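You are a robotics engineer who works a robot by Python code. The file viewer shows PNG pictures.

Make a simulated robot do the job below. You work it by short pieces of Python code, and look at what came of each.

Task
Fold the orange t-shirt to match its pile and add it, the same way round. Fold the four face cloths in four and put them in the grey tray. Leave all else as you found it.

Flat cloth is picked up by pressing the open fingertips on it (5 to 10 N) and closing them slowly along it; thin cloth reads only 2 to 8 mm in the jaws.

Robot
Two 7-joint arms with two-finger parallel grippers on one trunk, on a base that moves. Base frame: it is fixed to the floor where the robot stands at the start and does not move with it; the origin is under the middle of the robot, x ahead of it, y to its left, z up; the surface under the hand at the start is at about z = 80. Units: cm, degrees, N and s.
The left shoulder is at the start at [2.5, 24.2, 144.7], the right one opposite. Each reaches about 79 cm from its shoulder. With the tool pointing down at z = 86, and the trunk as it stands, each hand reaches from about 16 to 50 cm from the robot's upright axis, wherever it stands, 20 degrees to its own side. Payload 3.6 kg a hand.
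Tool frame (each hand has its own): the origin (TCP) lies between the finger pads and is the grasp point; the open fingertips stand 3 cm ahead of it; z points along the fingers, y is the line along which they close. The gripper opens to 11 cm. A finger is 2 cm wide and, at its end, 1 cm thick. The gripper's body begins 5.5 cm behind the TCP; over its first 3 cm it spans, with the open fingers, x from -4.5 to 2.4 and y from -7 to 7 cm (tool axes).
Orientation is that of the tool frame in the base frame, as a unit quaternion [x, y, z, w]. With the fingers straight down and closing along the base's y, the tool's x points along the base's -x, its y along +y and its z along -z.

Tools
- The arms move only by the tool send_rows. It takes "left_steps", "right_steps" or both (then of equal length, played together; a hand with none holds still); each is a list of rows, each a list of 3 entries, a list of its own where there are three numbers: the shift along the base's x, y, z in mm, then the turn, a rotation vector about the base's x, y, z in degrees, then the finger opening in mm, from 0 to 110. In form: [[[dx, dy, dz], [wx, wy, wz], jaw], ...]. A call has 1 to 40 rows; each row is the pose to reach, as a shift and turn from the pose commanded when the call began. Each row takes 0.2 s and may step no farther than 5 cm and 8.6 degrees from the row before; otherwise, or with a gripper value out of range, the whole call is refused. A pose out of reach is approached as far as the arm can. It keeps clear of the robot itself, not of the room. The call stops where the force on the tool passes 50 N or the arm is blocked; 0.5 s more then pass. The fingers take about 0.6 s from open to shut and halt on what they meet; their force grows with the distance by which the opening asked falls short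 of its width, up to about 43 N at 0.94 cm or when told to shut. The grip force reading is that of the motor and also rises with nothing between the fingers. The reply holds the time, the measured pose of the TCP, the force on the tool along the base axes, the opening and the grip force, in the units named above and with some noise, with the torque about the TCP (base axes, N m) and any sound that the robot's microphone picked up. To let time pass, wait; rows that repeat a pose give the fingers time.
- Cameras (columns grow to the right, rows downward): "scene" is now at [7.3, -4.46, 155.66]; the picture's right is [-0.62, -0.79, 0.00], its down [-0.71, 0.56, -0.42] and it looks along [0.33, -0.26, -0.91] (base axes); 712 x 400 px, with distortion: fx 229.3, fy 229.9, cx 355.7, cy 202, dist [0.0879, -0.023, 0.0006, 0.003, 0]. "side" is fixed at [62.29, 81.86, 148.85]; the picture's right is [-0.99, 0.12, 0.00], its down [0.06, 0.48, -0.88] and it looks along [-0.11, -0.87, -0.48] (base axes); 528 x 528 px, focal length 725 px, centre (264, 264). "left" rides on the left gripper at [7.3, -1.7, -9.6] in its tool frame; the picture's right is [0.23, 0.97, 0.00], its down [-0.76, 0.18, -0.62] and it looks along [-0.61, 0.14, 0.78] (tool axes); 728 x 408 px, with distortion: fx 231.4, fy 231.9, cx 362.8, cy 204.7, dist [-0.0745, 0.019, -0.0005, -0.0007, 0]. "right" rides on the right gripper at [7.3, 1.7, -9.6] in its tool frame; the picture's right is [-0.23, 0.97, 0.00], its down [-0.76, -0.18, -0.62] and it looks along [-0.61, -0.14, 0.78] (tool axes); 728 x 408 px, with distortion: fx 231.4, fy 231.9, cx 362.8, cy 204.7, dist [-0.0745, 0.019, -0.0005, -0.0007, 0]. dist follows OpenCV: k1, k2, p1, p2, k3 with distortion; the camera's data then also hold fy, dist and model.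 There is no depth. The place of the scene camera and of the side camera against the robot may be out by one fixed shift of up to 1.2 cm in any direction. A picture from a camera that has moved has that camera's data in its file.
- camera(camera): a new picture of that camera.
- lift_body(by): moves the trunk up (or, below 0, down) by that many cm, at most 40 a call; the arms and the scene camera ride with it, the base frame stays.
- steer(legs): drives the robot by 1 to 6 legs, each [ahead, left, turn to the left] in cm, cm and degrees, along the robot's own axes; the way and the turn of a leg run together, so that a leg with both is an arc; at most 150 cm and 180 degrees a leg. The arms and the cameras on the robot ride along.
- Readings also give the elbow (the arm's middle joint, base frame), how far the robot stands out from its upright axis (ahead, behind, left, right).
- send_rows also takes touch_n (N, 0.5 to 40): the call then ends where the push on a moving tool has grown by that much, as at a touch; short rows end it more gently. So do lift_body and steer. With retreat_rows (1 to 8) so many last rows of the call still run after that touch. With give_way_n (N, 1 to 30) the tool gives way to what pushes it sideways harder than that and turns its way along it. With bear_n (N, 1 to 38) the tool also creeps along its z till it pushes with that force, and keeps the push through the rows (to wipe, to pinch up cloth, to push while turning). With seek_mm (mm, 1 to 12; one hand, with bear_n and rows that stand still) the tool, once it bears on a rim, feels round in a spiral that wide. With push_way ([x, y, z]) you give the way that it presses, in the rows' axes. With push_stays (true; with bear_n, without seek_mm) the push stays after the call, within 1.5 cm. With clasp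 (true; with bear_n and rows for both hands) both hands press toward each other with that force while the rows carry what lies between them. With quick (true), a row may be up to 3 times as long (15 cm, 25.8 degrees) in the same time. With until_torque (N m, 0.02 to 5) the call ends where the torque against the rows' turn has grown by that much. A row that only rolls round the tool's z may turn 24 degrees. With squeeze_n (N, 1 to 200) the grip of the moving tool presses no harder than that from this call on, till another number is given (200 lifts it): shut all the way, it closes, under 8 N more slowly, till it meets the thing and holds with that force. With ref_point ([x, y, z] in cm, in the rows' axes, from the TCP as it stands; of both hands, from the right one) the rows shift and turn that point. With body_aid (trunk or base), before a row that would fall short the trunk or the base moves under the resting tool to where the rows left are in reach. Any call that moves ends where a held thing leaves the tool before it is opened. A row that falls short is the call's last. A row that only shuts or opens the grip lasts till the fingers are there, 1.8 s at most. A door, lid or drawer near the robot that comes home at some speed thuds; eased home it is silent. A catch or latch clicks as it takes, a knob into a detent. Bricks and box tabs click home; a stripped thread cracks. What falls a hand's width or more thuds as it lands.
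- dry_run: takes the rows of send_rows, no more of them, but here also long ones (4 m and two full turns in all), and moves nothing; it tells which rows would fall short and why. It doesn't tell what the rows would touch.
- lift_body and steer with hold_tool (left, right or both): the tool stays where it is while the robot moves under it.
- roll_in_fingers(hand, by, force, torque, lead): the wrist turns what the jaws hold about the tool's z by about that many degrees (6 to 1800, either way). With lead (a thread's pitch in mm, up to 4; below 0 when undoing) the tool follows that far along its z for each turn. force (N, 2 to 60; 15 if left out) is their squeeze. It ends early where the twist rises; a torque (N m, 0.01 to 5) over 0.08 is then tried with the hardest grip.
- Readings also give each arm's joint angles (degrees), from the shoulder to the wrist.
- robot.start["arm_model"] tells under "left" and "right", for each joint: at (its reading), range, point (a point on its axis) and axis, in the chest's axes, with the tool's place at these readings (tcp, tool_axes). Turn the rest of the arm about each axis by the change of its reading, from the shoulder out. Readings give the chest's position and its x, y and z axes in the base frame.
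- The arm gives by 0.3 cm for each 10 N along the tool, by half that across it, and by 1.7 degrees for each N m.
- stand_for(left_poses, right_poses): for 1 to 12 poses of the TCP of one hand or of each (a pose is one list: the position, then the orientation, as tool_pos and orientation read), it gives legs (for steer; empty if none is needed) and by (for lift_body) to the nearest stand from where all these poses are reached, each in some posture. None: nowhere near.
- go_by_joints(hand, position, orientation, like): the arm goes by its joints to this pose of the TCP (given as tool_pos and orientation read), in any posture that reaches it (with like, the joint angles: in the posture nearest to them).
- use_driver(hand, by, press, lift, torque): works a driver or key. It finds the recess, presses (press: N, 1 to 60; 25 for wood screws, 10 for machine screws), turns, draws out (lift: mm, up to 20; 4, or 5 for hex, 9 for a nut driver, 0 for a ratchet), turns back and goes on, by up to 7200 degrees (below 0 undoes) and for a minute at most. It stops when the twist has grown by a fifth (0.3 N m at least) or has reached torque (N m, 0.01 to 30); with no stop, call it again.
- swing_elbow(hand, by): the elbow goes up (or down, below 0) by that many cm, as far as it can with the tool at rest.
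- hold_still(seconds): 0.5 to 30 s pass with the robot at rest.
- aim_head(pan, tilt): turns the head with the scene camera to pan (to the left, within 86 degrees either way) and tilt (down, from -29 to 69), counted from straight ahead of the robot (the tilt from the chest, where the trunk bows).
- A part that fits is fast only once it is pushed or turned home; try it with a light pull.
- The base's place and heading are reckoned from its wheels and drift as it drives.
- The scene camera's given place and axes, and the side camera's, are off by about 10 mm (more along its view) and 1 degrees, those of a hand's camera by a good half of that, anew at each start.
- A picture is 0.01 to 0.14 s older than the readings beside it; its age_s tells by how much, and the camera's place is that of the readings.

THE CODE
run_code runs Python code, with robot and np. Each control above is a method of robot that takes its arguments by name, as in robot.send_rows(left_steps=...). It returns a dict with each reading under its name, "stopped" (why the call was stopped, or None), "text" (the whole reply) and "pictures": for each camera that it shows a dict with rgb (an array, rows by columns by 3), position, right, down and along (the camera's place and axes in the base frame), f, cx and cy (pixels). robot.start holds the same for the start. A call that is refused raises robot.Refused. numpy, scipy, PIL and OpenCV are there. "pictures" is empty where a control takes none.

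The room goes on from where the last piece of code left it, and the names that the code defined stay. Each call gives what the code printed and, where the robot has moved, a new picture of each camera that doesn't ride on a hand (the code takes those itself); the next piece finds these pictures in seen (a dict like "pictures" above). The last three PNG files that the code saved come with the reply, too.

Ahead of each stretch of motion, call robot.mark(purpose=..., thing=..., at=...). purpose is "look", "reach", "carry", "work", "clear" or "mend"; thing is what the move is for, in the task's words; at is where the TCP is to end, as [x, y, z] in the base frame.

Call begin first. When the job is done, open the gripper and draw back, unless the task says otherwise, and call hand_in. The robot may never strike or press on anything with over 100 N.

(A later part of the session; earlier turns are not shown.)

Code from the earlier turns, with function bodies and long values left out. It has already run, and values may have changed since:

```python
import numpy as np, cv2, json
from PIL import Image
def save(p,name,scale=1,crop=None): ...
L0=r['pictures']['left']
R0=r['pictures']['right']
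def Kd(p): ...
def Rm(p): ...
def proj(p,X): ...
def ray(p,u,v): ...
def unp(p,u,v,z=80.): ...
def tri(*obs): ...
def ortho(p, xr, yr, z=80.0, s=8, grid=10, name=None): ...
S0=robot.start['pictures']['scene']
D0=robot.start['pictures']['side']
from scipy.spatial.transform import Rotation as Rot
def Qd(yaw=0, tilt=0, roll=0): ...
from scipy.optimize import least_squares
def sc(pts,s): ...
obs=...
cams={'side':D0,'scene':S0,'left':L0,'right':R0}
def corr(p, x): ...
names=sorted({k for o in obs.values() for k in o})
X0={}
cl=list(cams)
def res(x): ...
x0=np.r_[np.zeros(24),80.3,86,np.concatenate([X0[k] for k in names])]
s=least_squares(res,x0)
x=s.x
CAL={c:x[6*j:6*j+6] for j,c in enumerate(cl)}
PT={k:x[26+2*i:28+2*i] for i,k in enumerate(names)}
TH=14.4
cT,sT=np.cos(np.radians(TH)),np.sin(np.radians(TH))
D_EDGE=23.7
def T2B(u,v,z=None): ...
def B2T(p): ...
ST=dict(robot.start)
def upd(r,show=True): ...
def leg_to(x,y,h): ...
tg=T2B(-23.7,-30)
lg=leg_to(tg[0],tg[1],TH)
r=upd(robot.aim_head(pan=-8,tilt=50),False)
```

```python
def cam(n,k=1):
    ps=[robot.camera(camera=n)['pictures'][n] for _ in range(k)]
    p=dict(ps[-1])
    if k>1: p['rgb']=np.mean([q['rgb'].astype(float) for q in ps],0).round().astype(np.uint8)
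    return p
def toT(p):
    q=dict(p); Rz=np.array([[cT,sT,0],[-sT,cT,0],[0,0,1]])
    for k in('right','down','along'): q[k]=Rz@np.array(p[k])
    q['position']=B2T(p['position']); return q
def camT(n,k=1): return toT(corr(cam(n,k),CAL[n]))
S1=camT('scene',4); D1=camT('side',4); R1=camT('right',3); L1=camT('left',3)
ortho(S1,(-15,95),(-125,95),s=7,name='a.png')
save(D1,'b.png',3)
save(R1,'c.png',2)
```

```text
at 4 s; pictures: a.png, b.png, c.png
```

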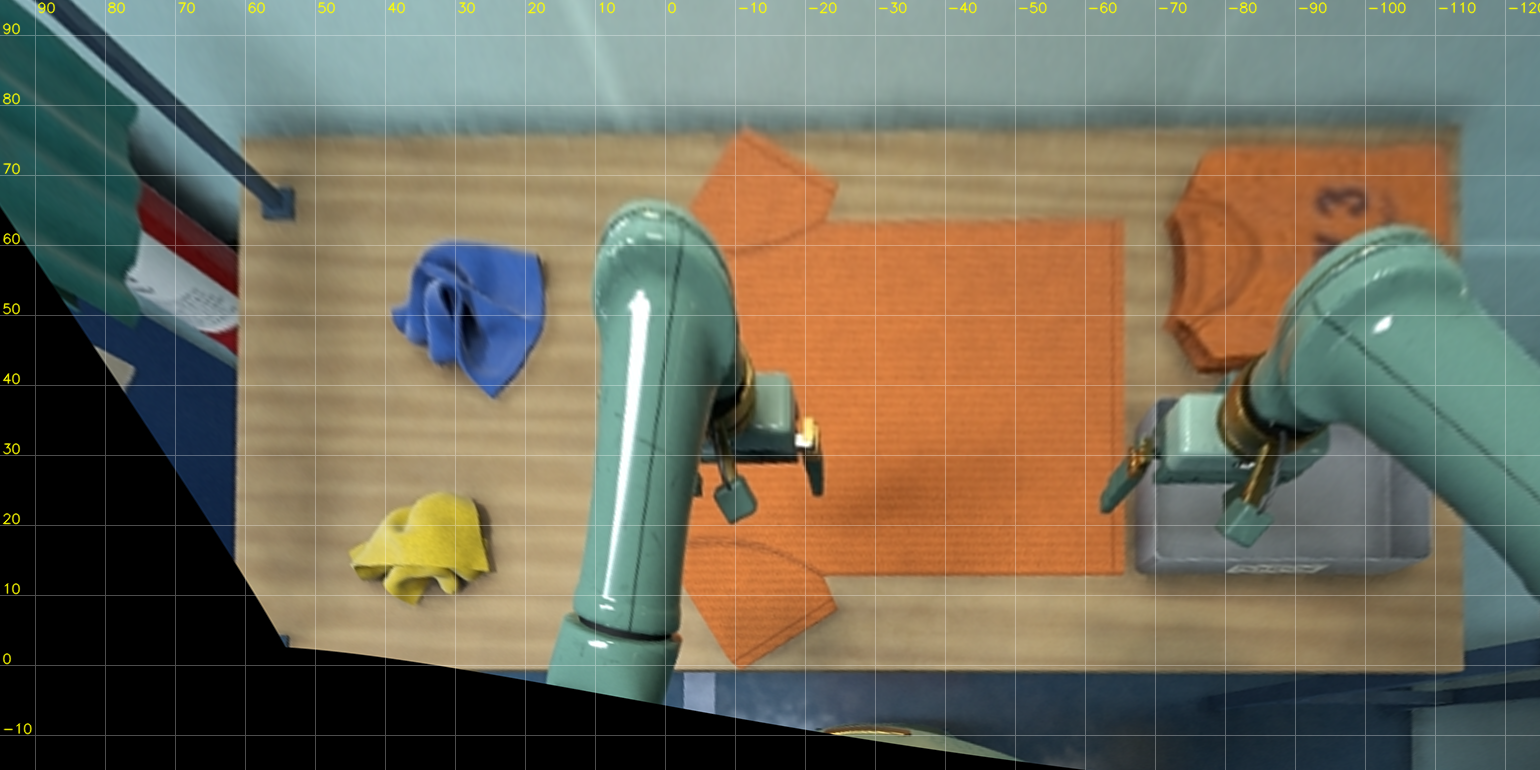

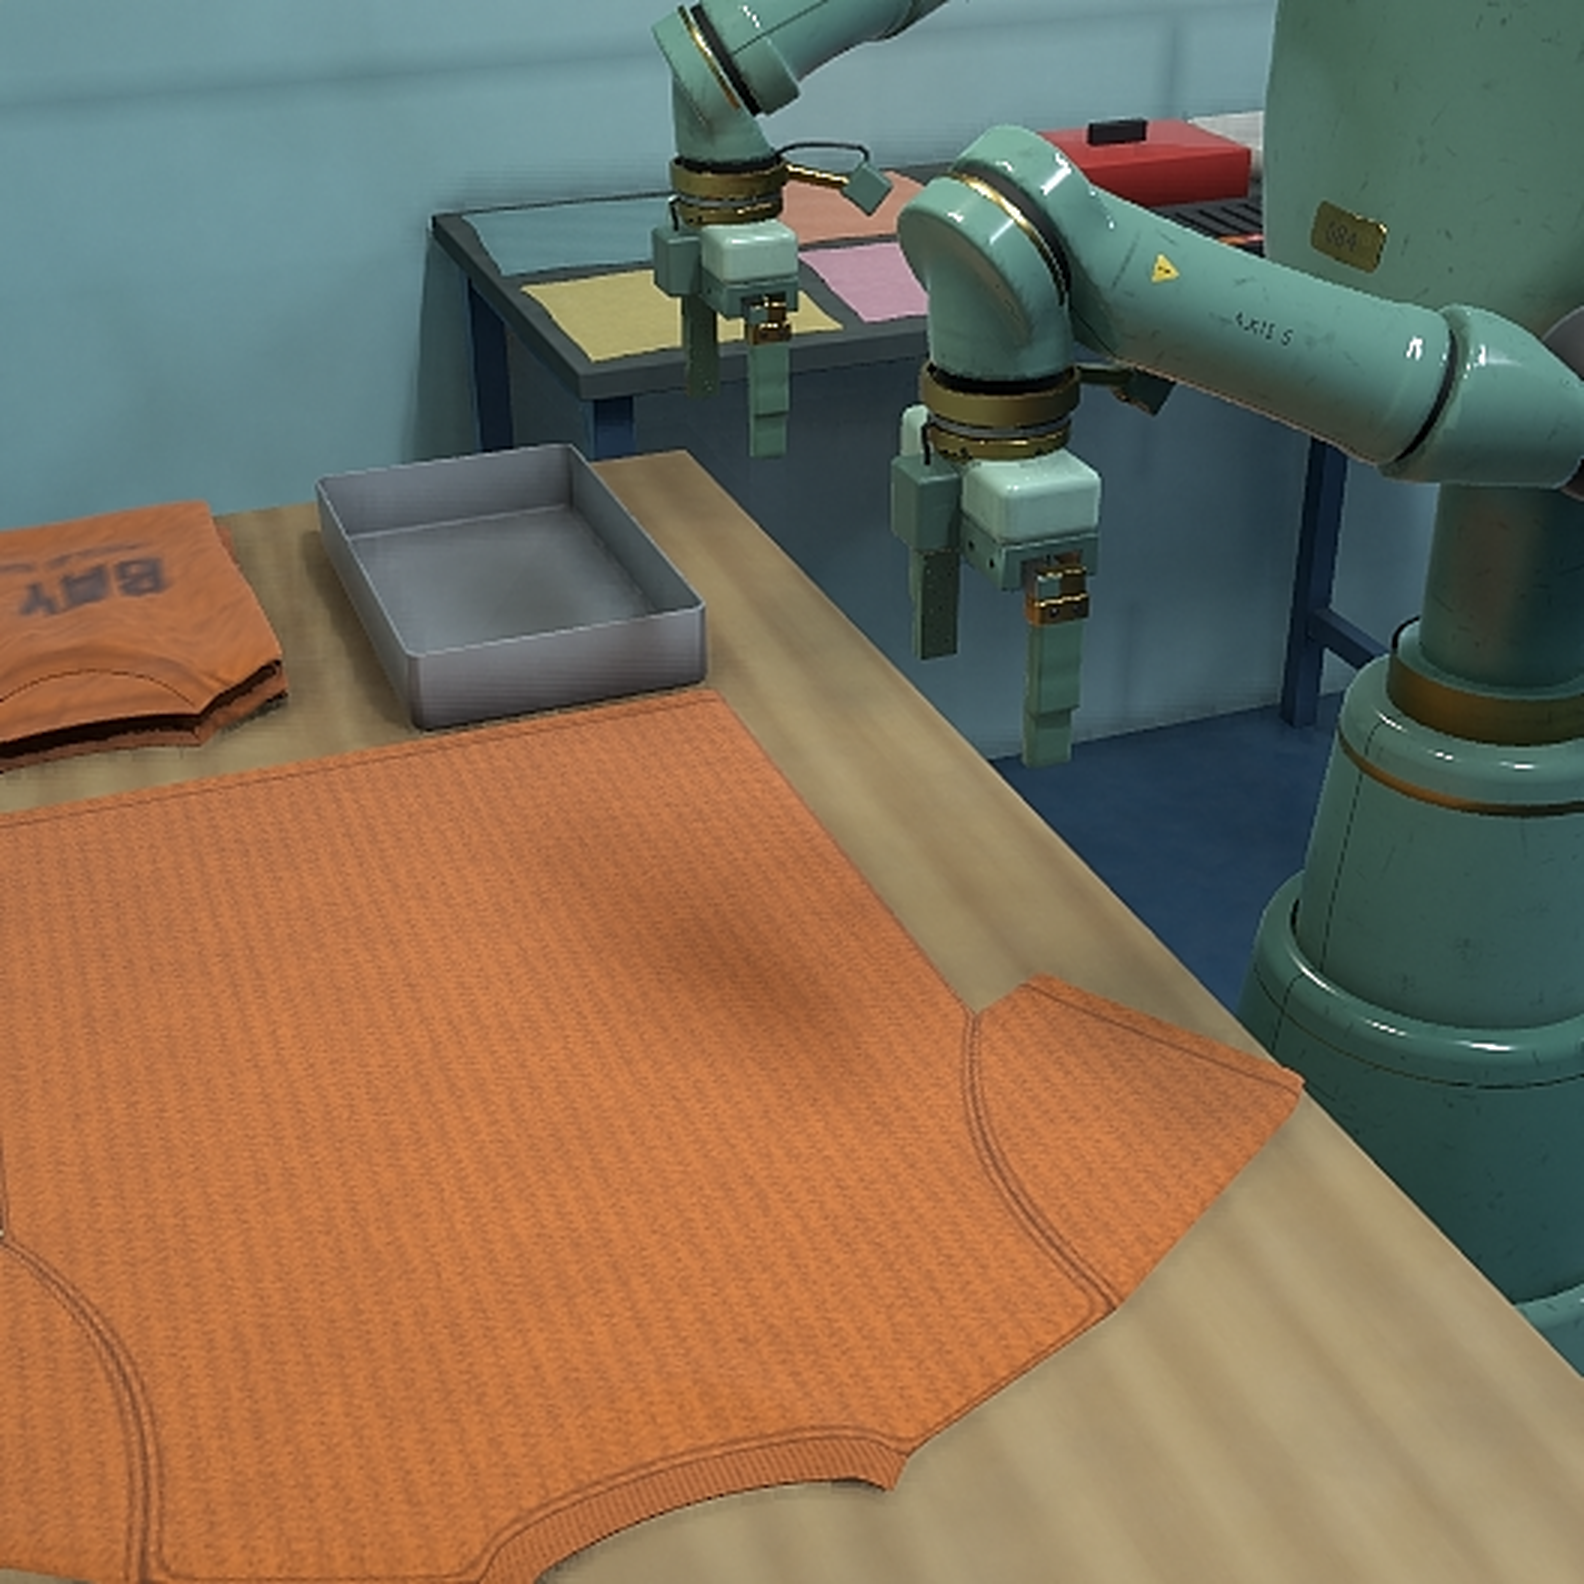

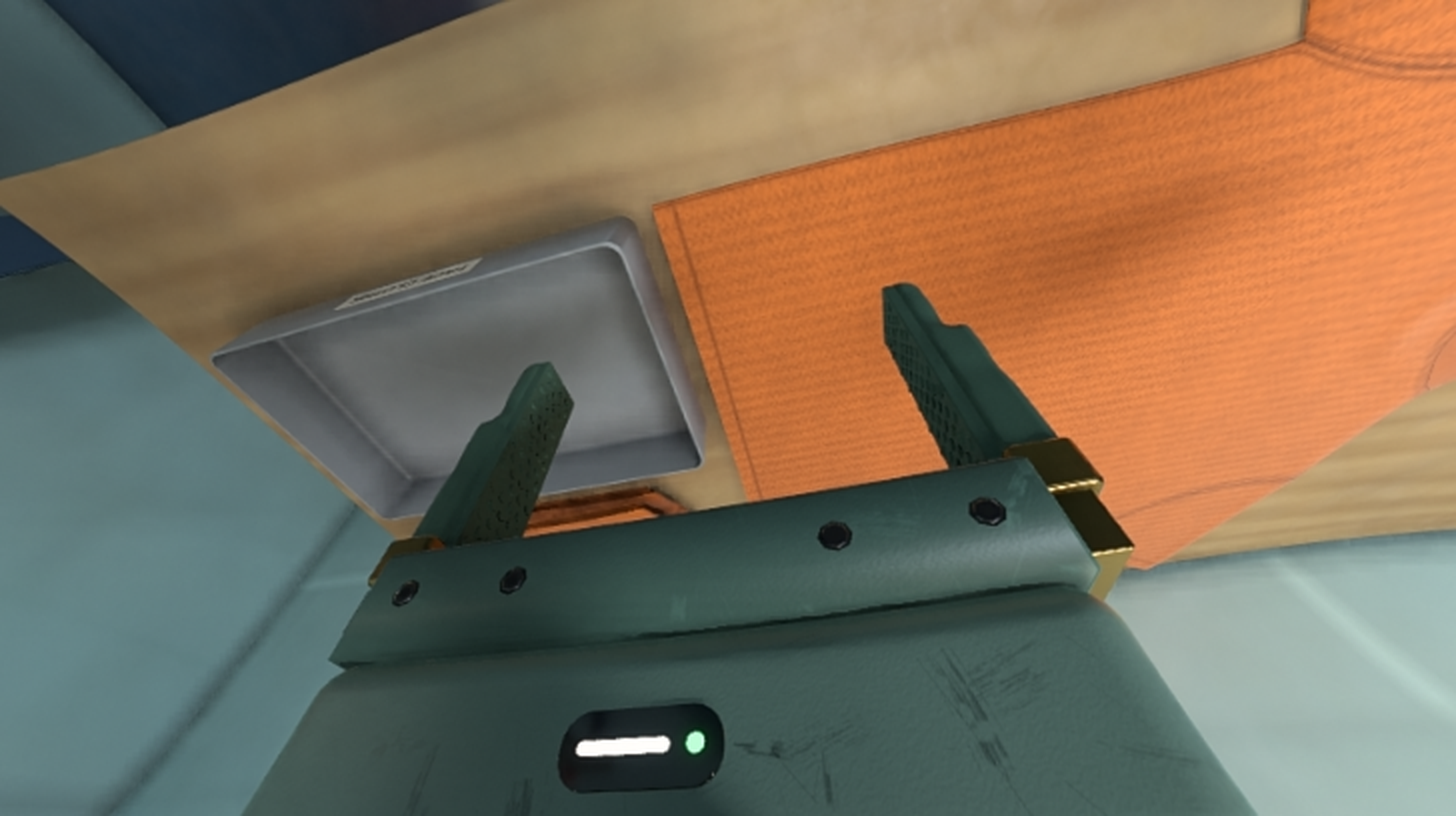

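```python
ax=B2T(ST['robot x, y, heading'][:2])
def coldist(p,u,v,ax):
    w=ray(p,u,v);o=p['position'];t=((ax-o[:2])@w[:2])/(w[:2]@w[:2]);X=o+t*w
    return round(float(np.linalg.norm(X[:2]-ax)),1),round(float(X[2]),1)
for u,v in [(1277,10),(1266,120),(1264,240),(1438,500),(1418,640),(1390,680),(1345,700),(1305,860),(1270,905),(1238,1015)]:
    print((u,v),coldist(D1,u/3,v/3,ax))
S0T=toT(corr(S0,CAL['scene']))
ims=[]
for z in (83,):
    for p in (S0T,S1,D1):
        ims.append(ortho(p,(32,80),(-118,-62),z=z,s=10,grid=5))
Image.fromarray(np.hstack(ims)).save('a.png')
save(D1,'b.png',8,(0,140,130,280))
save(S0,'c.png',10,(280,10,400,100))
```

```text
(1277, 10) (16.4, 128.0)
(1266, 120) (16.4, 122.3)
(1264, 240) (15.9, 115.8)
(1438, 500) (4.5, 101.2)
(1418, 640) (4.5, 92.2)
(1390, 680) (5.7, 89.4)
(1345, 700) (8.2, 87.8)
(1305, 860) (9.3, 76.2)
(1270, 905) (11.1, 72.6)
(1238, 1015) (12.3, 63.7)
at 4 s; pictures: a.png, b.png, c.png
```

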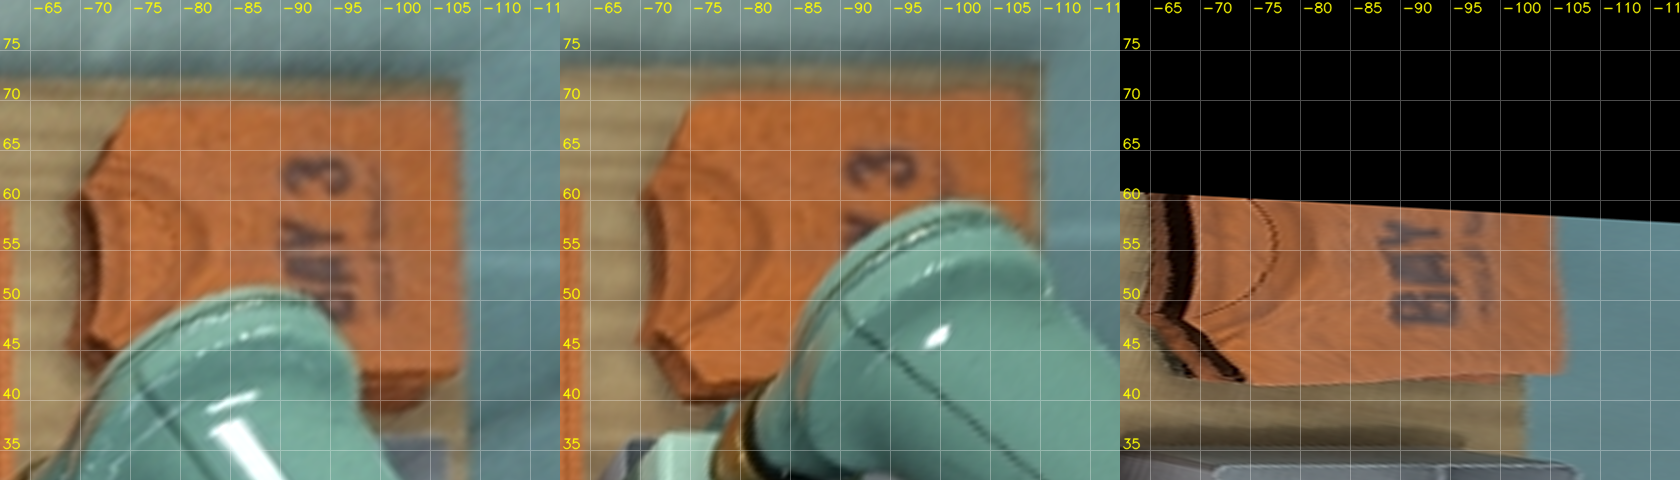

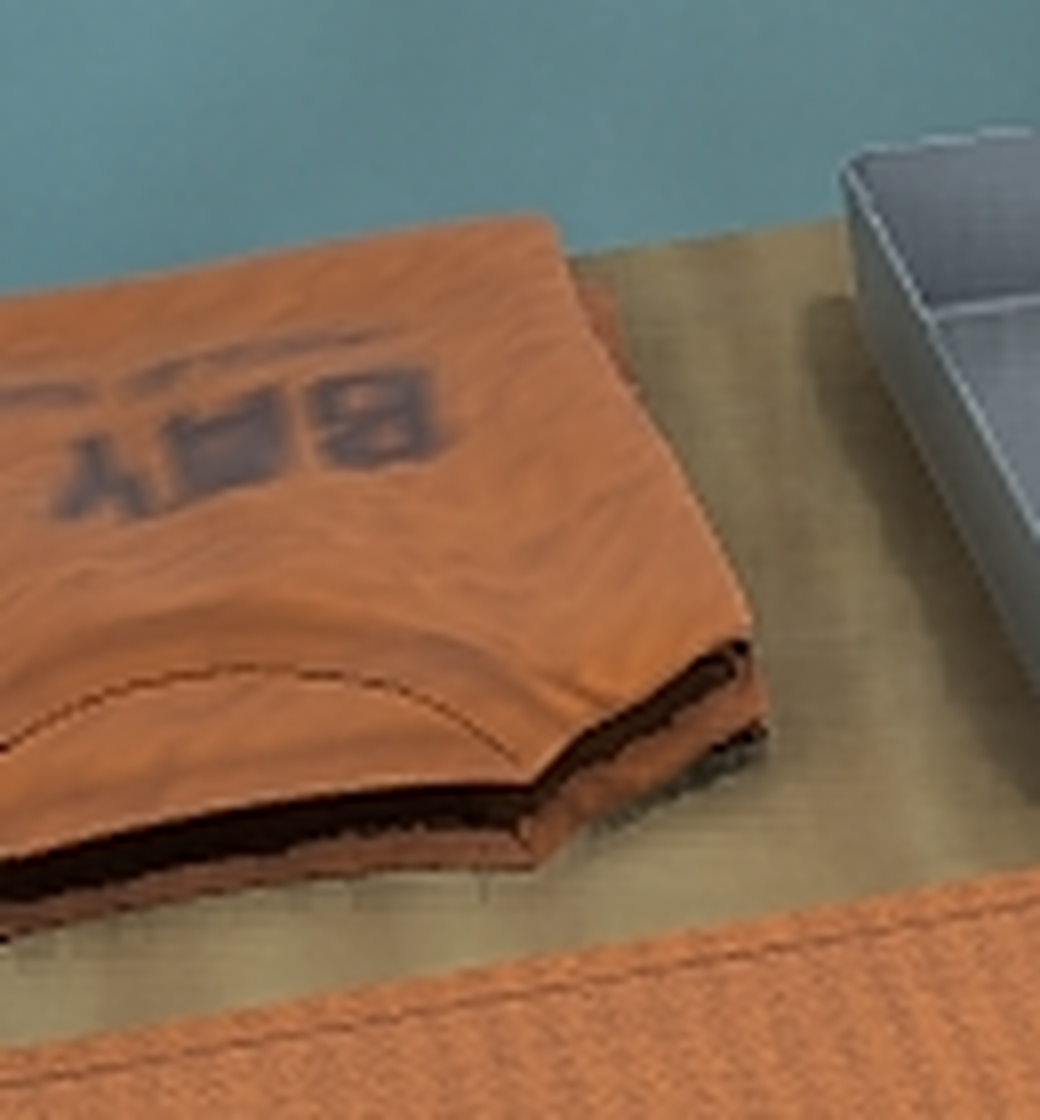

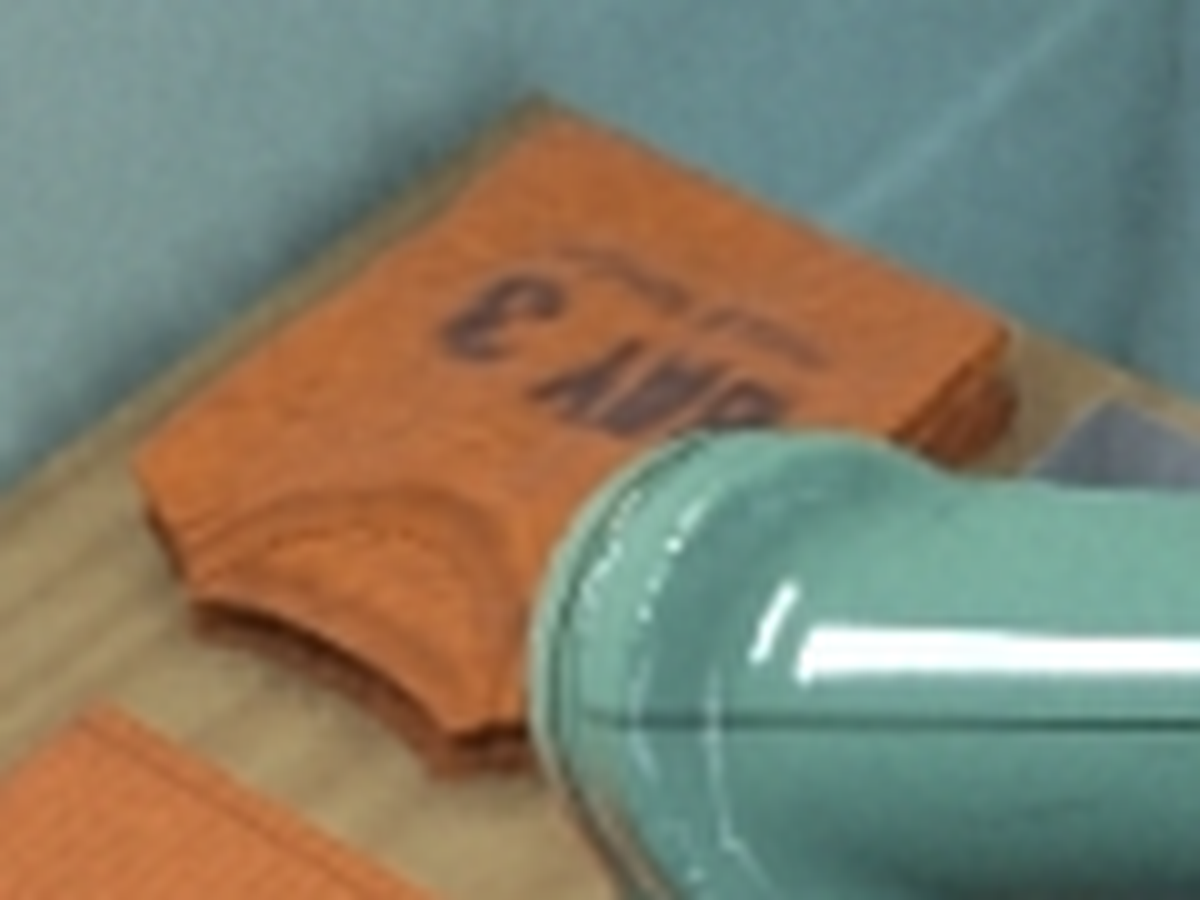

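```python
import re
RzT=Rot.from_euler('z',TH,degrees=True)
def pos(h): return B2T(ST[h+'_tool_pos'])
def ori(h): return RzT.inv()*Rot.from_quat(ST[h+'_orientation'])
def row(h,p,R,jaw,p0=None,R0=None):
    p0=pos(h) if p0 is None else p0; R0=ori(h) if R0 is None else R0
    d=RzT.apply(np.array(p)-p0)*10; w=RzT.apply((R*R0.inv()).as_rotvec(degrees=True))
    return [[float(a) for a in d],[float(a) for a in w],float(jaw)]
for z in (83,100):
  for u in range(20,66,2):
    r=robot.dry_run(left_steps=[row('left',[u,-5.6,z],Qd(),110)])
    print(z,u+23.7,r['text'][40:230])
```

```text
83 43.7 
83 45.7 : the arm is stretched; short by 0.9 cm and 0.0 degrees; the last pose is in reach with the trunk moved by -10.0 cm; with body_aid the robot looks for a place from which the rows are in reac
83 47.7 : the arm is stretched; short by 2.6 cm and 0.0 degrees; the last pose is in reach with the trunk moved by -10.0 cm; with body_aid the robot looks for a place from which the rows are in reac
83 49.7 : the arm is stretched; short by 4.4 cm and 0.0 degrees; the last pose is in reach with the trunk moved by -15.0 cm; with body_aid the robot looks for a place from which the rows are in reac
83 51.7 : the arm is stretched; short by 6.2 cm and 0.0 degrees; the last pose is in reach with the trunk moved by -15.0 cm; with body_aid the robot looks for a place from which the rows are in reac
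83 53.7 : the arm is stretched; short by 7.8 cm and 0.0 degrees; the last pose is in reach with the trunk moved by -20.0 cm; with body_aid the robot looks for a place from which the rows are in reac
83 55.7 : the arm is stretched; short by 9.4 cm and 0.0 degrees; the last pose is in reach with the trunk moved by -20.0 cm; with body_aid the robot looks for a place from which the rows are in reac
83 57.7 : the arm is stretched; short by 11.0 cm and 0.0 degrees; the last pose is in reach with the trunk moved by -25.0 cm; with body_aid the robot looks for a place from which the rows are in rea
83 59.7 : the arm is stretched; short by 12.6 cm and 0.0 degrees; the last pose is in reach with the trunk moved by -25.0 cm; with body_aid the robot looks for a place from which the rows are in rea
83 61.7 : the arm is stretched; short by 14.3 cm and 0.0 degrees; the last pose is in reach with the trunk moved by -30.0 cm; with body_aid the robot looks for a place from which the rows are in rea
83 63.7 : the arm is stretched; short by 16.0 cm and 0.0 degrees; the last pose is in reach with the trunk moved by -35.0 cm; with body_aid the robot looks for a place from which the rows are in rea
83 65.7 : the arm is stretched; short by 17.7 cm and 0.0 degrees; the last pose is in reach with the trunk moved by -35.0 cm; with body_aid the robot looks for a place from which the rows are in rea
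83 67.7 : the arm is stretched; short by 19.4 cm and 0.0 degrees; the last pose is in reach with the trunk moved by -40.0 cm; with body_aid the robot looks for a place from which the rows are in rea
83 69.7 : the arm is stretched; short by 21.1 cm and 0.0 degrees; the last pose is in reach with the trunk moved by -45.0 cm; with body_aid the robot looks for a place from which the rows are in rea
83 71.7 : the arm is stretched; short by 22.7 cm and 0.0 degrees; the last pose is in reach with the trunk moved by -50.0 cm; with body_aid the robot looks for a place from which the rows are in rea
83 73.7 : the arm is stretched; short by 24.6 cm and 0.0 degrees; the last pose is in reach with the trunk moved by -55.0 cm; with body_aid the robot looks for a place from which the rows are in rea
83 75.7 : the arm is stretched; short by 26.3 cm and 0.0 degrees; the last pose is in reach with the trunk moved by -50.0 cm; with body_aid the robot looks for a place from which the rows are in rea
83 77.7 : the arm is stretched; short by 28.0 cm and 0.0 degrees; the last pose is in reach with the trunk moved by -55.0 cm; with body_aid the robot looks for a place from which the rows are in rea
83 79.7 : the arm is stretched; short by 29.8 cm and 0.0 degrees; no clear posture reaches the last pose from here; it does with the base 20.0 cm ahead and 0.0 to the left and the trunk moved by -30
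83 81.7 : the arm is stretched; short by 31.5 cm and 0.0 degrees; no clear posture reaches the last pose from here; it does with the base 20.0 cm ahead and 0.0 to the left and the trunk moved by -30
83 83.7 : the arm is stretched; short by 33.3 cm and 0.0 degrees; no clear posture reaches the last pose from here; it does with the base 30.0 cm ahead and 0.0 to the left and the trunk moved by -30
83 85.7 : the arm is stretched; short by 35.2 cm and 0.0 degrees; no clear posture reaches the last pose from here; it does with the base 30.0 cm ahead and 0.0 to the left and the trunk moved by -30
83 87.7 : the arm is stretched; short by 37.0 cm and 0.0 degrees; no clear posture reaches the last pose from here; it does with the base 30.0 cm ahead and 0.0 to the left and the trunk moved by -30
100 43.7 
100 45.7 
100 47.7 
100 49.7 
100 51.7 
100 53.7 
100 55.7 
100 57.7 : the arm is stretched; short by 1.0 cm and 0.0 degrees; the last pose is in reach with the trunk moved by -15.0 cm; with body_aid the robot looks for a place from which the rows are in reac
100 59.7 : the arm is stretched; short by 3.2 cm and 0.0 degrees; the last pose is in reach with the trunk moved by -20.0 cm; with body_aid the robot looks for a place from which the rows are in reac
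100 61.7 : the arm is stretched; short by 5.3 cm and 0.0 degrees; the last pose is in reach with the trunk moved by -25.0 cm; with body_aid the robot looks for a place from which the rows are in reac
100 63.7 : the arm is stretched; short by 7.4 cm and 0.0 degrees; the last pose is in reach with the trunk moved by -30.0 cm; with body_aid the robot looks for a place from which the rows are in reac
100 65.7 : the arm is stretched; short by 9.5 cm and 0.0 degrees; the last pose is in reach with the trunk moved by -25.0 cm; with body_aid the robot looks for a place from which the rows are in reac
100 67.7 : the arm is stretched; short by 11.7 cm and 0.0 degrees; the last pose is in reach with the trunk moved by -30.0 cm; with body_aid the robot looks for a place from which the rows are in rea
100 69.7 : the arm is stretched; short by 13.5 cm and 0.0 degrees; the last pose is in reach with the trunk moved by -35.0 cm; with body_aid the robot looks for a place from which the rows are in rea
100 71.7 : the arm is stretched; short by 15.5 cm and 0.0 degrees; the last pose is in reach with the trunk moved by -45.0 cm; with body_aid the robot looks for a place from which the rows are in rea
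100 73.7 : the arm is stretched; short by 17.4 cm and 0.0 degrees; no clear posture reaches the last pose from here; it does with the base 10.0 cm ahead and 0.0 to the left and the trunk moved by -30
100 75.7 : the arm is stretched; short by 19.5 cm and 0.0 degrees; no clear posture reaches the last pose from here; it does with the base 20.0 cm ahead and 0.0 to the left and the trunk moved by -15
100 77.7 : the arm is stretched; short by 21.6 cm and 0.0 degrees; no clear posture reaches the last pose from here; it does with the base 20.0 cm ahead and 0.0 to the left and the trunk moved by -15
100 79.7 : the arm is stretched; short by 23.6 cm and 0.0 degrees; no clear posture reaches the last pose from here; it does with the base 20.0 cm ahead and 0.0 to the left and the trunk moved by -30
100 81.7 : the arm is stretched; short by 25.6 cm and 0.0 degrees; no clear posture reaches the last pose from here; it does with the base 20.0 cm ahead and 0.0 to the left and the trunk moved by -30
100 83.7 : the arm is stretched; short by 27.5 cm and 0.0 degrees; no clear posture reaches the last pose from here; it does with the base 20.0 cm ahead and 0.0 to the left and the trunk moved by -30
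100 85.7 : the arm is stretched; short by 29.5 cm and 0.0 degrees; no clear posture reaches the last pose from here; it does with the base 30.0 cm ahead and 0.0 to the left and the trunk moved by -15
100 87.7 : the arm is stretched; short by 31.5 cm and 0.0 degrees; no clear posture reaches the last pose from here; it does with the base 30.0 cm ahead and 0.0 to the left and the trunk moved by -15
at 4 s; pictures: scene, side
```

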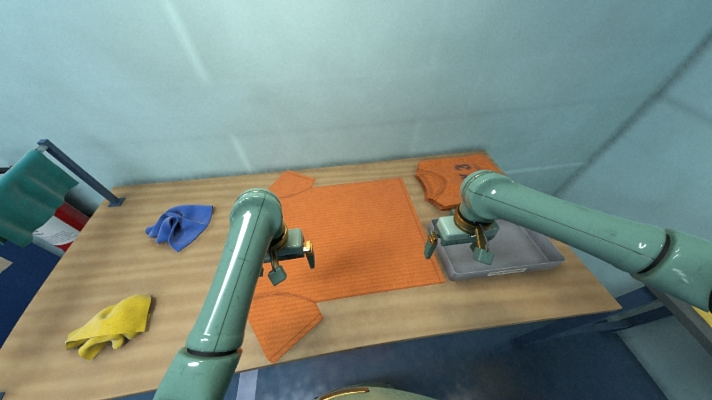

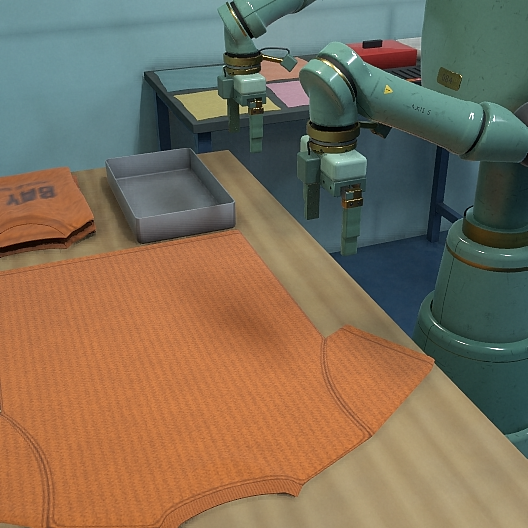

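```python
def tool2T(h,pts): return pos(h)+ori(h).apply(np.array(pts,float))
ims=[]
for h in('left','right'):
    raw=cam(h,4)
    im=cv2.resize(raw['rgb'],None,fx=5,fy=5,interpolation=cv2.INTER_CUBIC)
    for p,col in((toT(raw),(0,255,0)),(toT(corr(raw,CAL[h])),(255,0,255))):
        P=tool2T(h,[[x,y,3] for x in(1,-1) for y in(-6.5,-5.5,5.5,6.5)])
        for u,v in proj(p,P): cv2.circle(im,(int((u+.5)*5),int((v+.5)*5)),3,col,-1)
    ims.append(im[500:1200,1000:2600])
Image.fromarray(np.vstack(ims)).save('a.png')
for nm,h,p,R in [('L','left',[-0.2,-14.5,108],Qd(-90)),('L','left',[3,-14.5,108],Qd(-90)),('R','right',[13,-62.5,108],Qd(90))]:
    print(nm,p,robot.dry_run(**{h+'_steps':[row(h,p,R,45)]})['text'])
```

```text
L [-0.2, -14.5, 108] every row is in reach
L [3, -14.5, 108] every row is in reach
R [13, -62.5, 108] every row is in reach
at 4 s; pictures: scene, side, a.png
```

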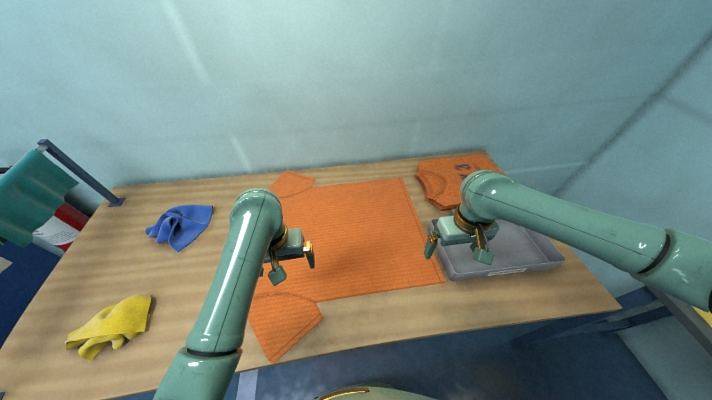

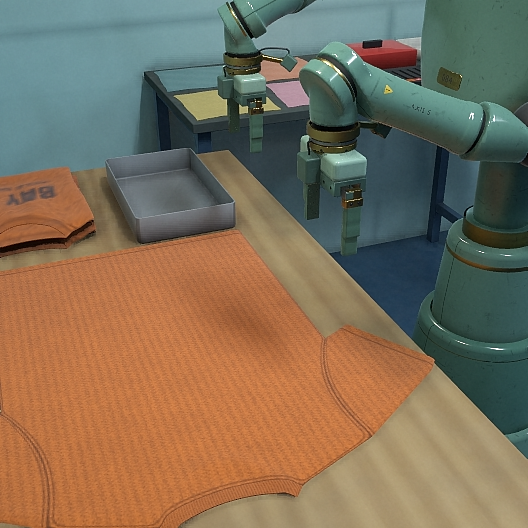

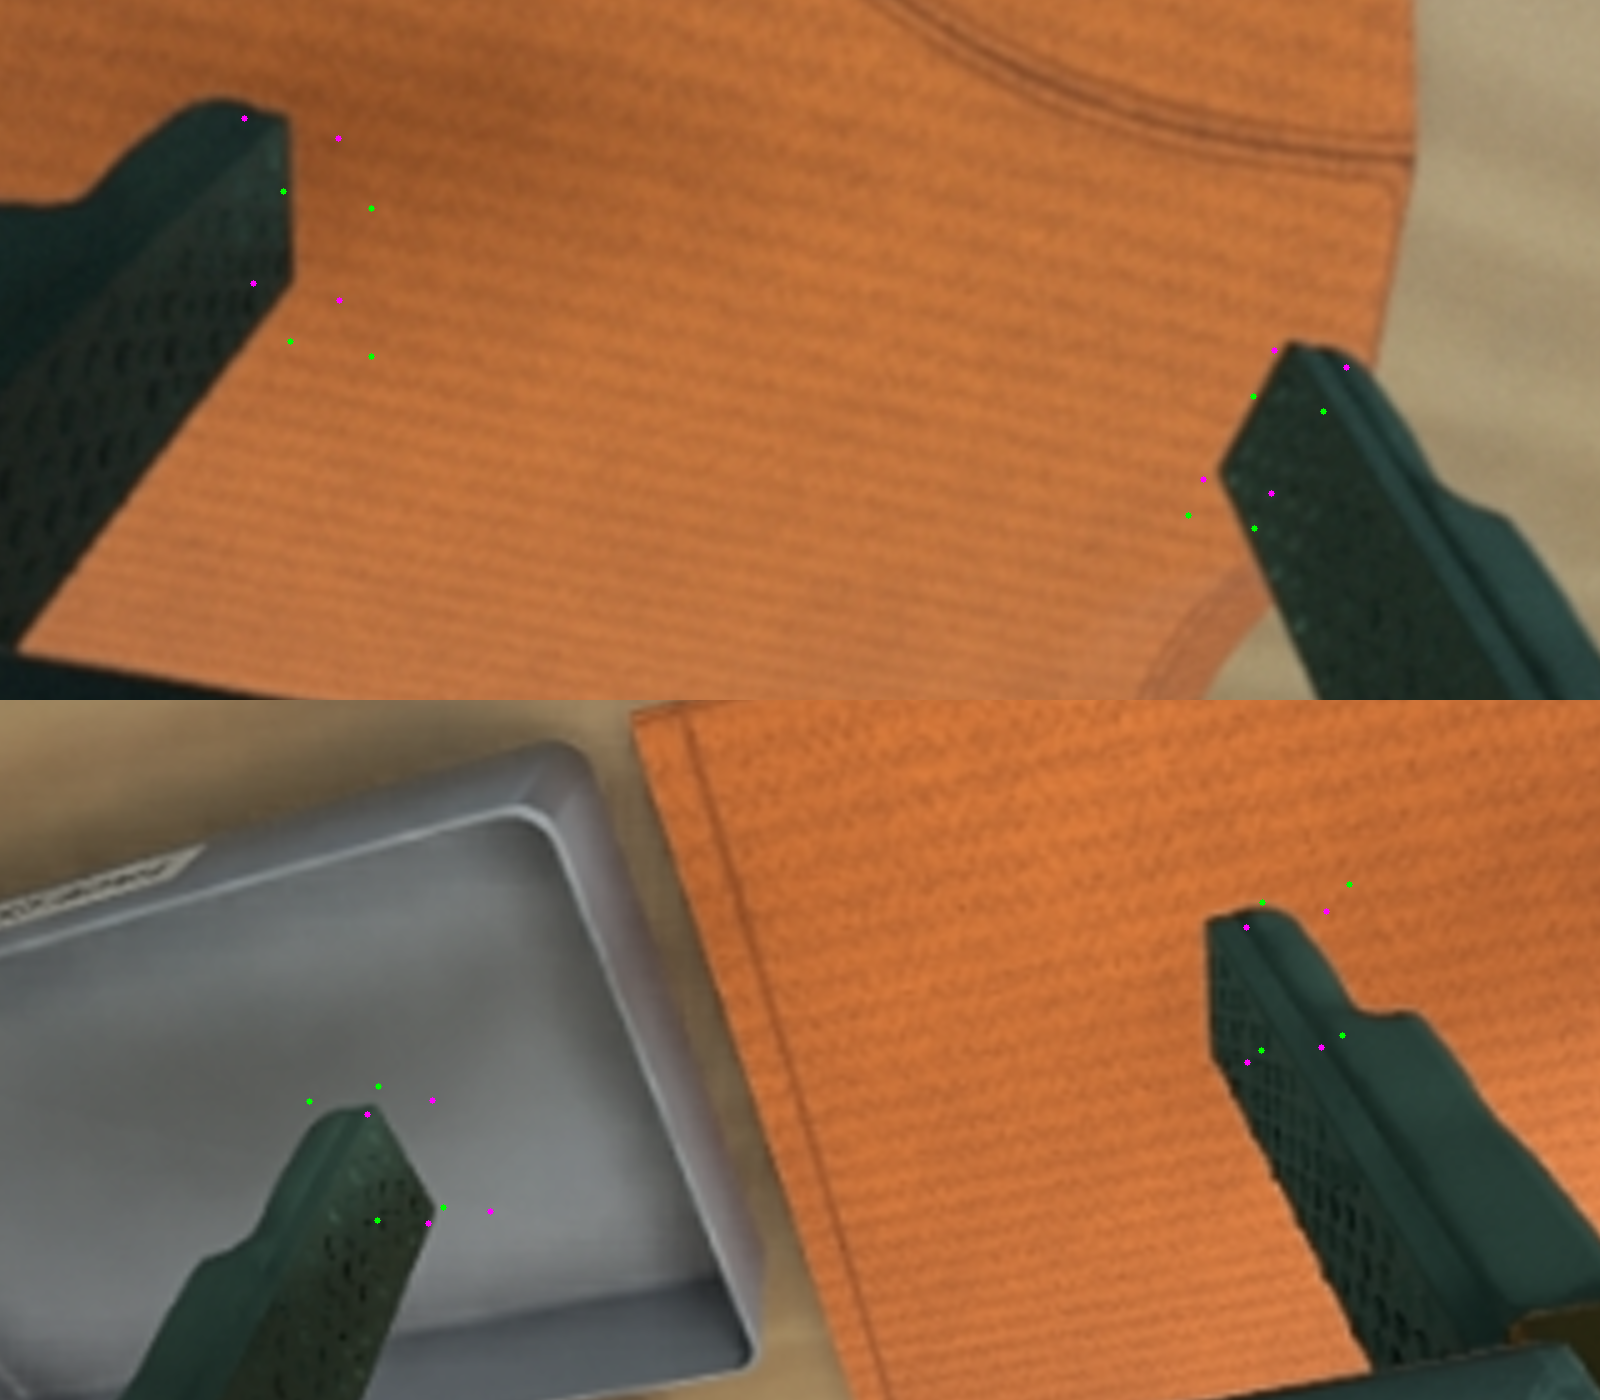

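```python
def px5(u,v): return ((u+1000+.5)/5-.5,(v+500+.5)/5-.5)
tips={'left':[([1,-5.5,3],px5(289,117)),([-1,-5.5,3],px5(294,283)),([1,5.5,3],px5(1286,341)),([-1,5.5,3],px5(1219,467))],
'right':[([1,-5.5,3],px5(374,404)),([-1,-5.5,3],px5(436,512)),([1,5.5,3],px5(1205,218)),([-1,5.5,3],px5(1210,356))]}
def res2(x):
    out=[];zt=x[24];zr=x[25]; n=len(names)
    P={k:np.r_[x[26+2*i:28+2*i],zr if k in('t1','t2','t3','t4') else (zt-0.3 if k=='tc' else zt)] for i,k in enumerate(names)}
    e=x[26+2*n:]
    for j,c in enumerate(cl):
        q=corr(cams[c],x[6*j:6*j+6])
        if c in tips:
            Rt=Rot.from_quat(robot.start[c+'_orientation']);pt=np.array(robot.start[c+'_tool_pos'])
            for X,uv in tips[c]: out+=list((proj(q,pt+Rt.apply(X))-uv)/0.7)
            ee=e[6*(j-2):6*(j-2)+6]; out+=list(ee[:3]/0.3)+list(ee[3:]/0.25)
            q=corr(q,ee)
        for k,uv in obs[c].items(): out+=list((proj(q,P[k])-uv)/0.7)
        sg=(0.7,0.8) if c in('side','scene') else (0.4,0.4)
        out+=list(x[6*j:6*j+3]/sg[0])+list(x[6*j+3:6*j+6]/sg[1])
    out.append((zt-80.3)/0.6)
    return np.array(out)
s2=least_squares(res2,np.r_[s.x,np.zeros(12)]); x=s2.x
print(s2.cost); CAL={c:x[6*j:6*j+6] for j,c in enumerate(cl)}
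for c in cl: print(c,np.round(CAL[c],2))
print(x[24:26],np.round(x[-12:],2)); PT={k:x[26+2*i:28+2*i] for i,k in enumerate(names)}
print({k:np.round(B2T(PT[k]),1).tolist() for k in names})

from scipy.interpolate import PchipInterpolator, CubicSpline
from scipy.spatial.transform import Slerp
JAW={'left':110,'right':110}
def plan(wps,vmax=4.0,wmax=7.5,ease=True,n=None):
    # wps: {hand:[(p,R,jaw),...]} equal counts; smooth path from the present pose
    H=list(wps); m=len(wps[H[0]])
    P={h:np.array([pos(h)]+[np.array(w[0],float) for w in wps[h]]) for h in H}
    Rs={h:Rot.concatenate([ori(h)]+[w[1] for w in wps[h]]) for h in H}
    J={h:np.array([JAW[h]]+[w[2] for w in wps[h]],float) for h in H}
    seg=np.full(m,1e-3)
    for h in H:
        seg=np.maximum(seg,np.linalg.norm(np.diff(P[h],axis=0),axis=1)/vmax)
        seg=np.maximum(seg,np.degrees((Rs[h][1:]*Rs[h][:-1].inv()).magnitude())/wmax)
    t=np.r_[0,np.cumsum(seg)]
    N=n or max(2,int(np.ceil(t[-1]+(2 if ease else 0))))
    while True:
        if ease:
            w=np.ones(N); w[0]=w[-1]=0.35
            if N>4: w[1]=w[-2]=0.75
        else: w=np.ones(N)
        ts=np.minimum(np.cumsum(w)/w.sum()*t[-1],t[-1])
        out={};ok=True
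        for h in H:
            pp=PchipInterpolator(t,P[h])(ts); rr=Slerp(t,Rs[h])(ts); jj=np.interp(ts,t,J[h])
            out[h]=[(pp[i],rr[i],jj[i]) for i in range(N)]
            a=np.vstack([P[h][0],pp]); b=Rot.concatenate([Rs[h][0],rr])
            if np.linalg.norm(np.diff(a,axis=0),axis=1).max()>4.7 or np.degrees((b[1:]*b[:-1].inv()).magnitude()).max()>8.3: ok=False
        if ok: return out
        N+=1
def rows_of(pl): return {h+'_steps':[row(h,*w) for w in pl[h]] for h in pl}
def dry(pl):
    n=len(next(iter(pl.values())))
    idx=list(range(n)) if n<=40 else sorted(set(np.linspace(0,n-1,40).round().astype(int)))
    return robot.dry_run(**rows_of({h:[pl[h][i] for i in idx] for h in pl}))['text']
def run(pl,show=True,**kw):
    n=len(next(iter(pl.values()))); k=int(np.ceil(n/40)); sz=int(np.ceil(n/k))
    for i in range(0,n,sz):
        part={h:pl[h][i:i+sz] for h in pl}
        r=upd(robot.send_rows(**rows_of(part),**kw),show and (i+sz>=n))
        for h in part: JAW[h]=part[h][-1][2]
        if r.get('stopped'):
            if not(show and i+sz>=n): print('STOPPED',r['stopped'])
            break
    return r
def go(left=None,right=None,check=True,vmax=4.0,wmax=7.5,ease=True,n=None,show=True,**kw):
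    w={h:v for h,v in(('left',left),('right',right)) if v is not None}
    pl=plan(w,vmax,wmax,ease,n)
    if check:
        t=dry(pl)
        if 'every row is in reach' not in t: raise RuntimeError(t)
    return run(pl,show,**kw)
def mark(purpose,thing,p): robot.mark(purpose=purpose,thing=thing,at=[float(a) for a in T2B(*p)])
mark('reach','orange t-shirt',[4.8,-15,88])
go(left=[([4.8,-15,111],Qd(-90),45)],right=[([16.5,-62.5,111],Qd(90),45)])
r=upd(robot.lift_body(by=-20))
```

```text
34.129900054444015
side [-0.6  -0.63  0.14  0.19  0.64 -0.25]
scene [-0.14  0.92  0.49 -0.49 -0.12  2.12]
left [-0.29  0.05 -0.18  0.19  0.45  1.62]
right [-0.19  0.01  0.55  0.35 -0.08 -0.78]
[79.72445196 85.23919914] [-0.04  0.06 -0.11  0.05  0.17 -0.11 -0.13 -0.06  0.01 -0.13 -0.   -0.18]
{'fA': [64.0, -22.9], 'fC': [46.4, 6.3], 'fH': [62.9, -65.3], 'fS': [60.3, 0.1], 'fsL': [68.7, -25.0], 'fsU': [77.3, -11.3], 'nA': [13.5, -22.7], 'nC': [31.0, 6.5], 'nH': [13.8, -64.6], 'nS': [17.3, 0.5], 'nsL': [8.7, -24.6], 'nsU': [0.4, -11.1], 't1': [34.3, -100.1], 't2': [13.8, -100.9], 't3': [13.7, -66.9], 't4': [34.2, -66.4], 'tc': [0.2, -111.3]}
t 7.2 stopped None
  left T [  4.79 -14.98 110.98] F [-0.6, 0.3, 0.7] w 4.67 g 0.1 elb [ -6.9  10.1 121.7] q [29.6, 33.6, -54.4, 127.6, 103.5, -144.0, 36.4]
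  right T [ 16.55 -62.54 110.98] F [0.0, -0.6, 0.0] w 4.39 g 0.0 elb [ -8.  -78.  130.6] q [39.0, 55.4, -48.9, 103.2, 99.5, -111.3, -16.6]
  base [7.4, -28.77, 14.4] [-23.7 -29.7] chest [7.46, -28.37, 144.76] [0.9686, 0.2481, -0.013] out [46.0, 29.0, 47.0, 56.0]
   {"left joints allow a turn about the tool's z of": [210.0, -140.0], "right joints allow a turn about the tool's z of": [190.0, -160.0]}
t 10.2 stopped None
  left T [  4.81 -14.97  91.08] F [-0.8, 0.4, 1.0] w 4.67 g 0.1 elb [  2.2  13.9 110.9] q [62.0, 42.8, -88.0, 133.4, 94.4, -111.8, 36.3]
  right T [ 16.49 -62.5   91.1 ] F [0.2, -0.4, 0.1] w 4.39 g 0.0 elb [ -6.3 -80.1 113.4] q [47.8, 62.7, -58.3, 110.9, 99.3, -103.4, -14.5]
  base [7.39, -28.77, 14.4] [-23.7 -29.7] chest [10.41, -27.63, 124.73] [0.964, 0.2469, -0.0984] out [46.0, 29.0, 49.0, 58.0]
at 10 s; pictures: scene, side
```

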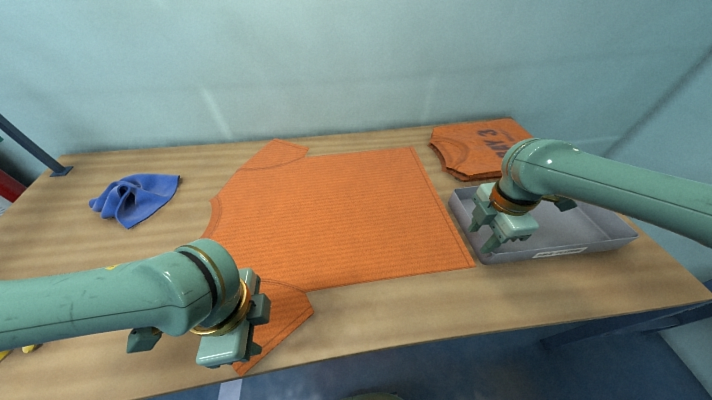

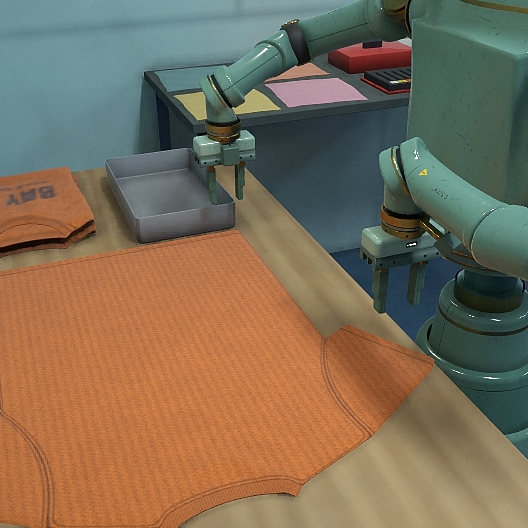

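```python
S=camT('scene',4); D=camT('side',2); R=camT('right',2); L=camT('left',2)
a=ortho(L,(-6,24),(-32,8),z=80,s=20,grid=5); b=ortho(R,(2,32),(-78,-38),z=80,s=20,grid=5)
Image.fromarray(np.hstack([a,b])).save('a.png')
a=ortho(S,(32,80),(-118,-62),z=82.7,s=14,grid=5)
Image.fromarray(a).save('b.png')
Image.fromarray(np.vstack([L['rgb'],R['rgb']])).resize((1092,1224),Image.LANCZOS).save('c.png')
ax=B2T(ST['robot x, y, heading'][:2])
for u,v in [(413,30),(409,100),(407,135),(455,275),(452,290),(436,310),(420,335),(413,345)]:
    print((u,v),coldist(D,u,v,ax))
```

```text
(413, 30) (18.1, 123.4)
(409, 100) (17.7, 111.9)
(407, 135) (17.5, 105.8)
(455, 275) (6.2, 78.6)
(452, 290) (6.3, 75.2)
(436, 310) (8.8, 70.3)
(420, 335) (11.3, 64.1)
(413, 345) (12.4, 61.5)
at 10 s; pictures: a.png, b.png, c.png
```

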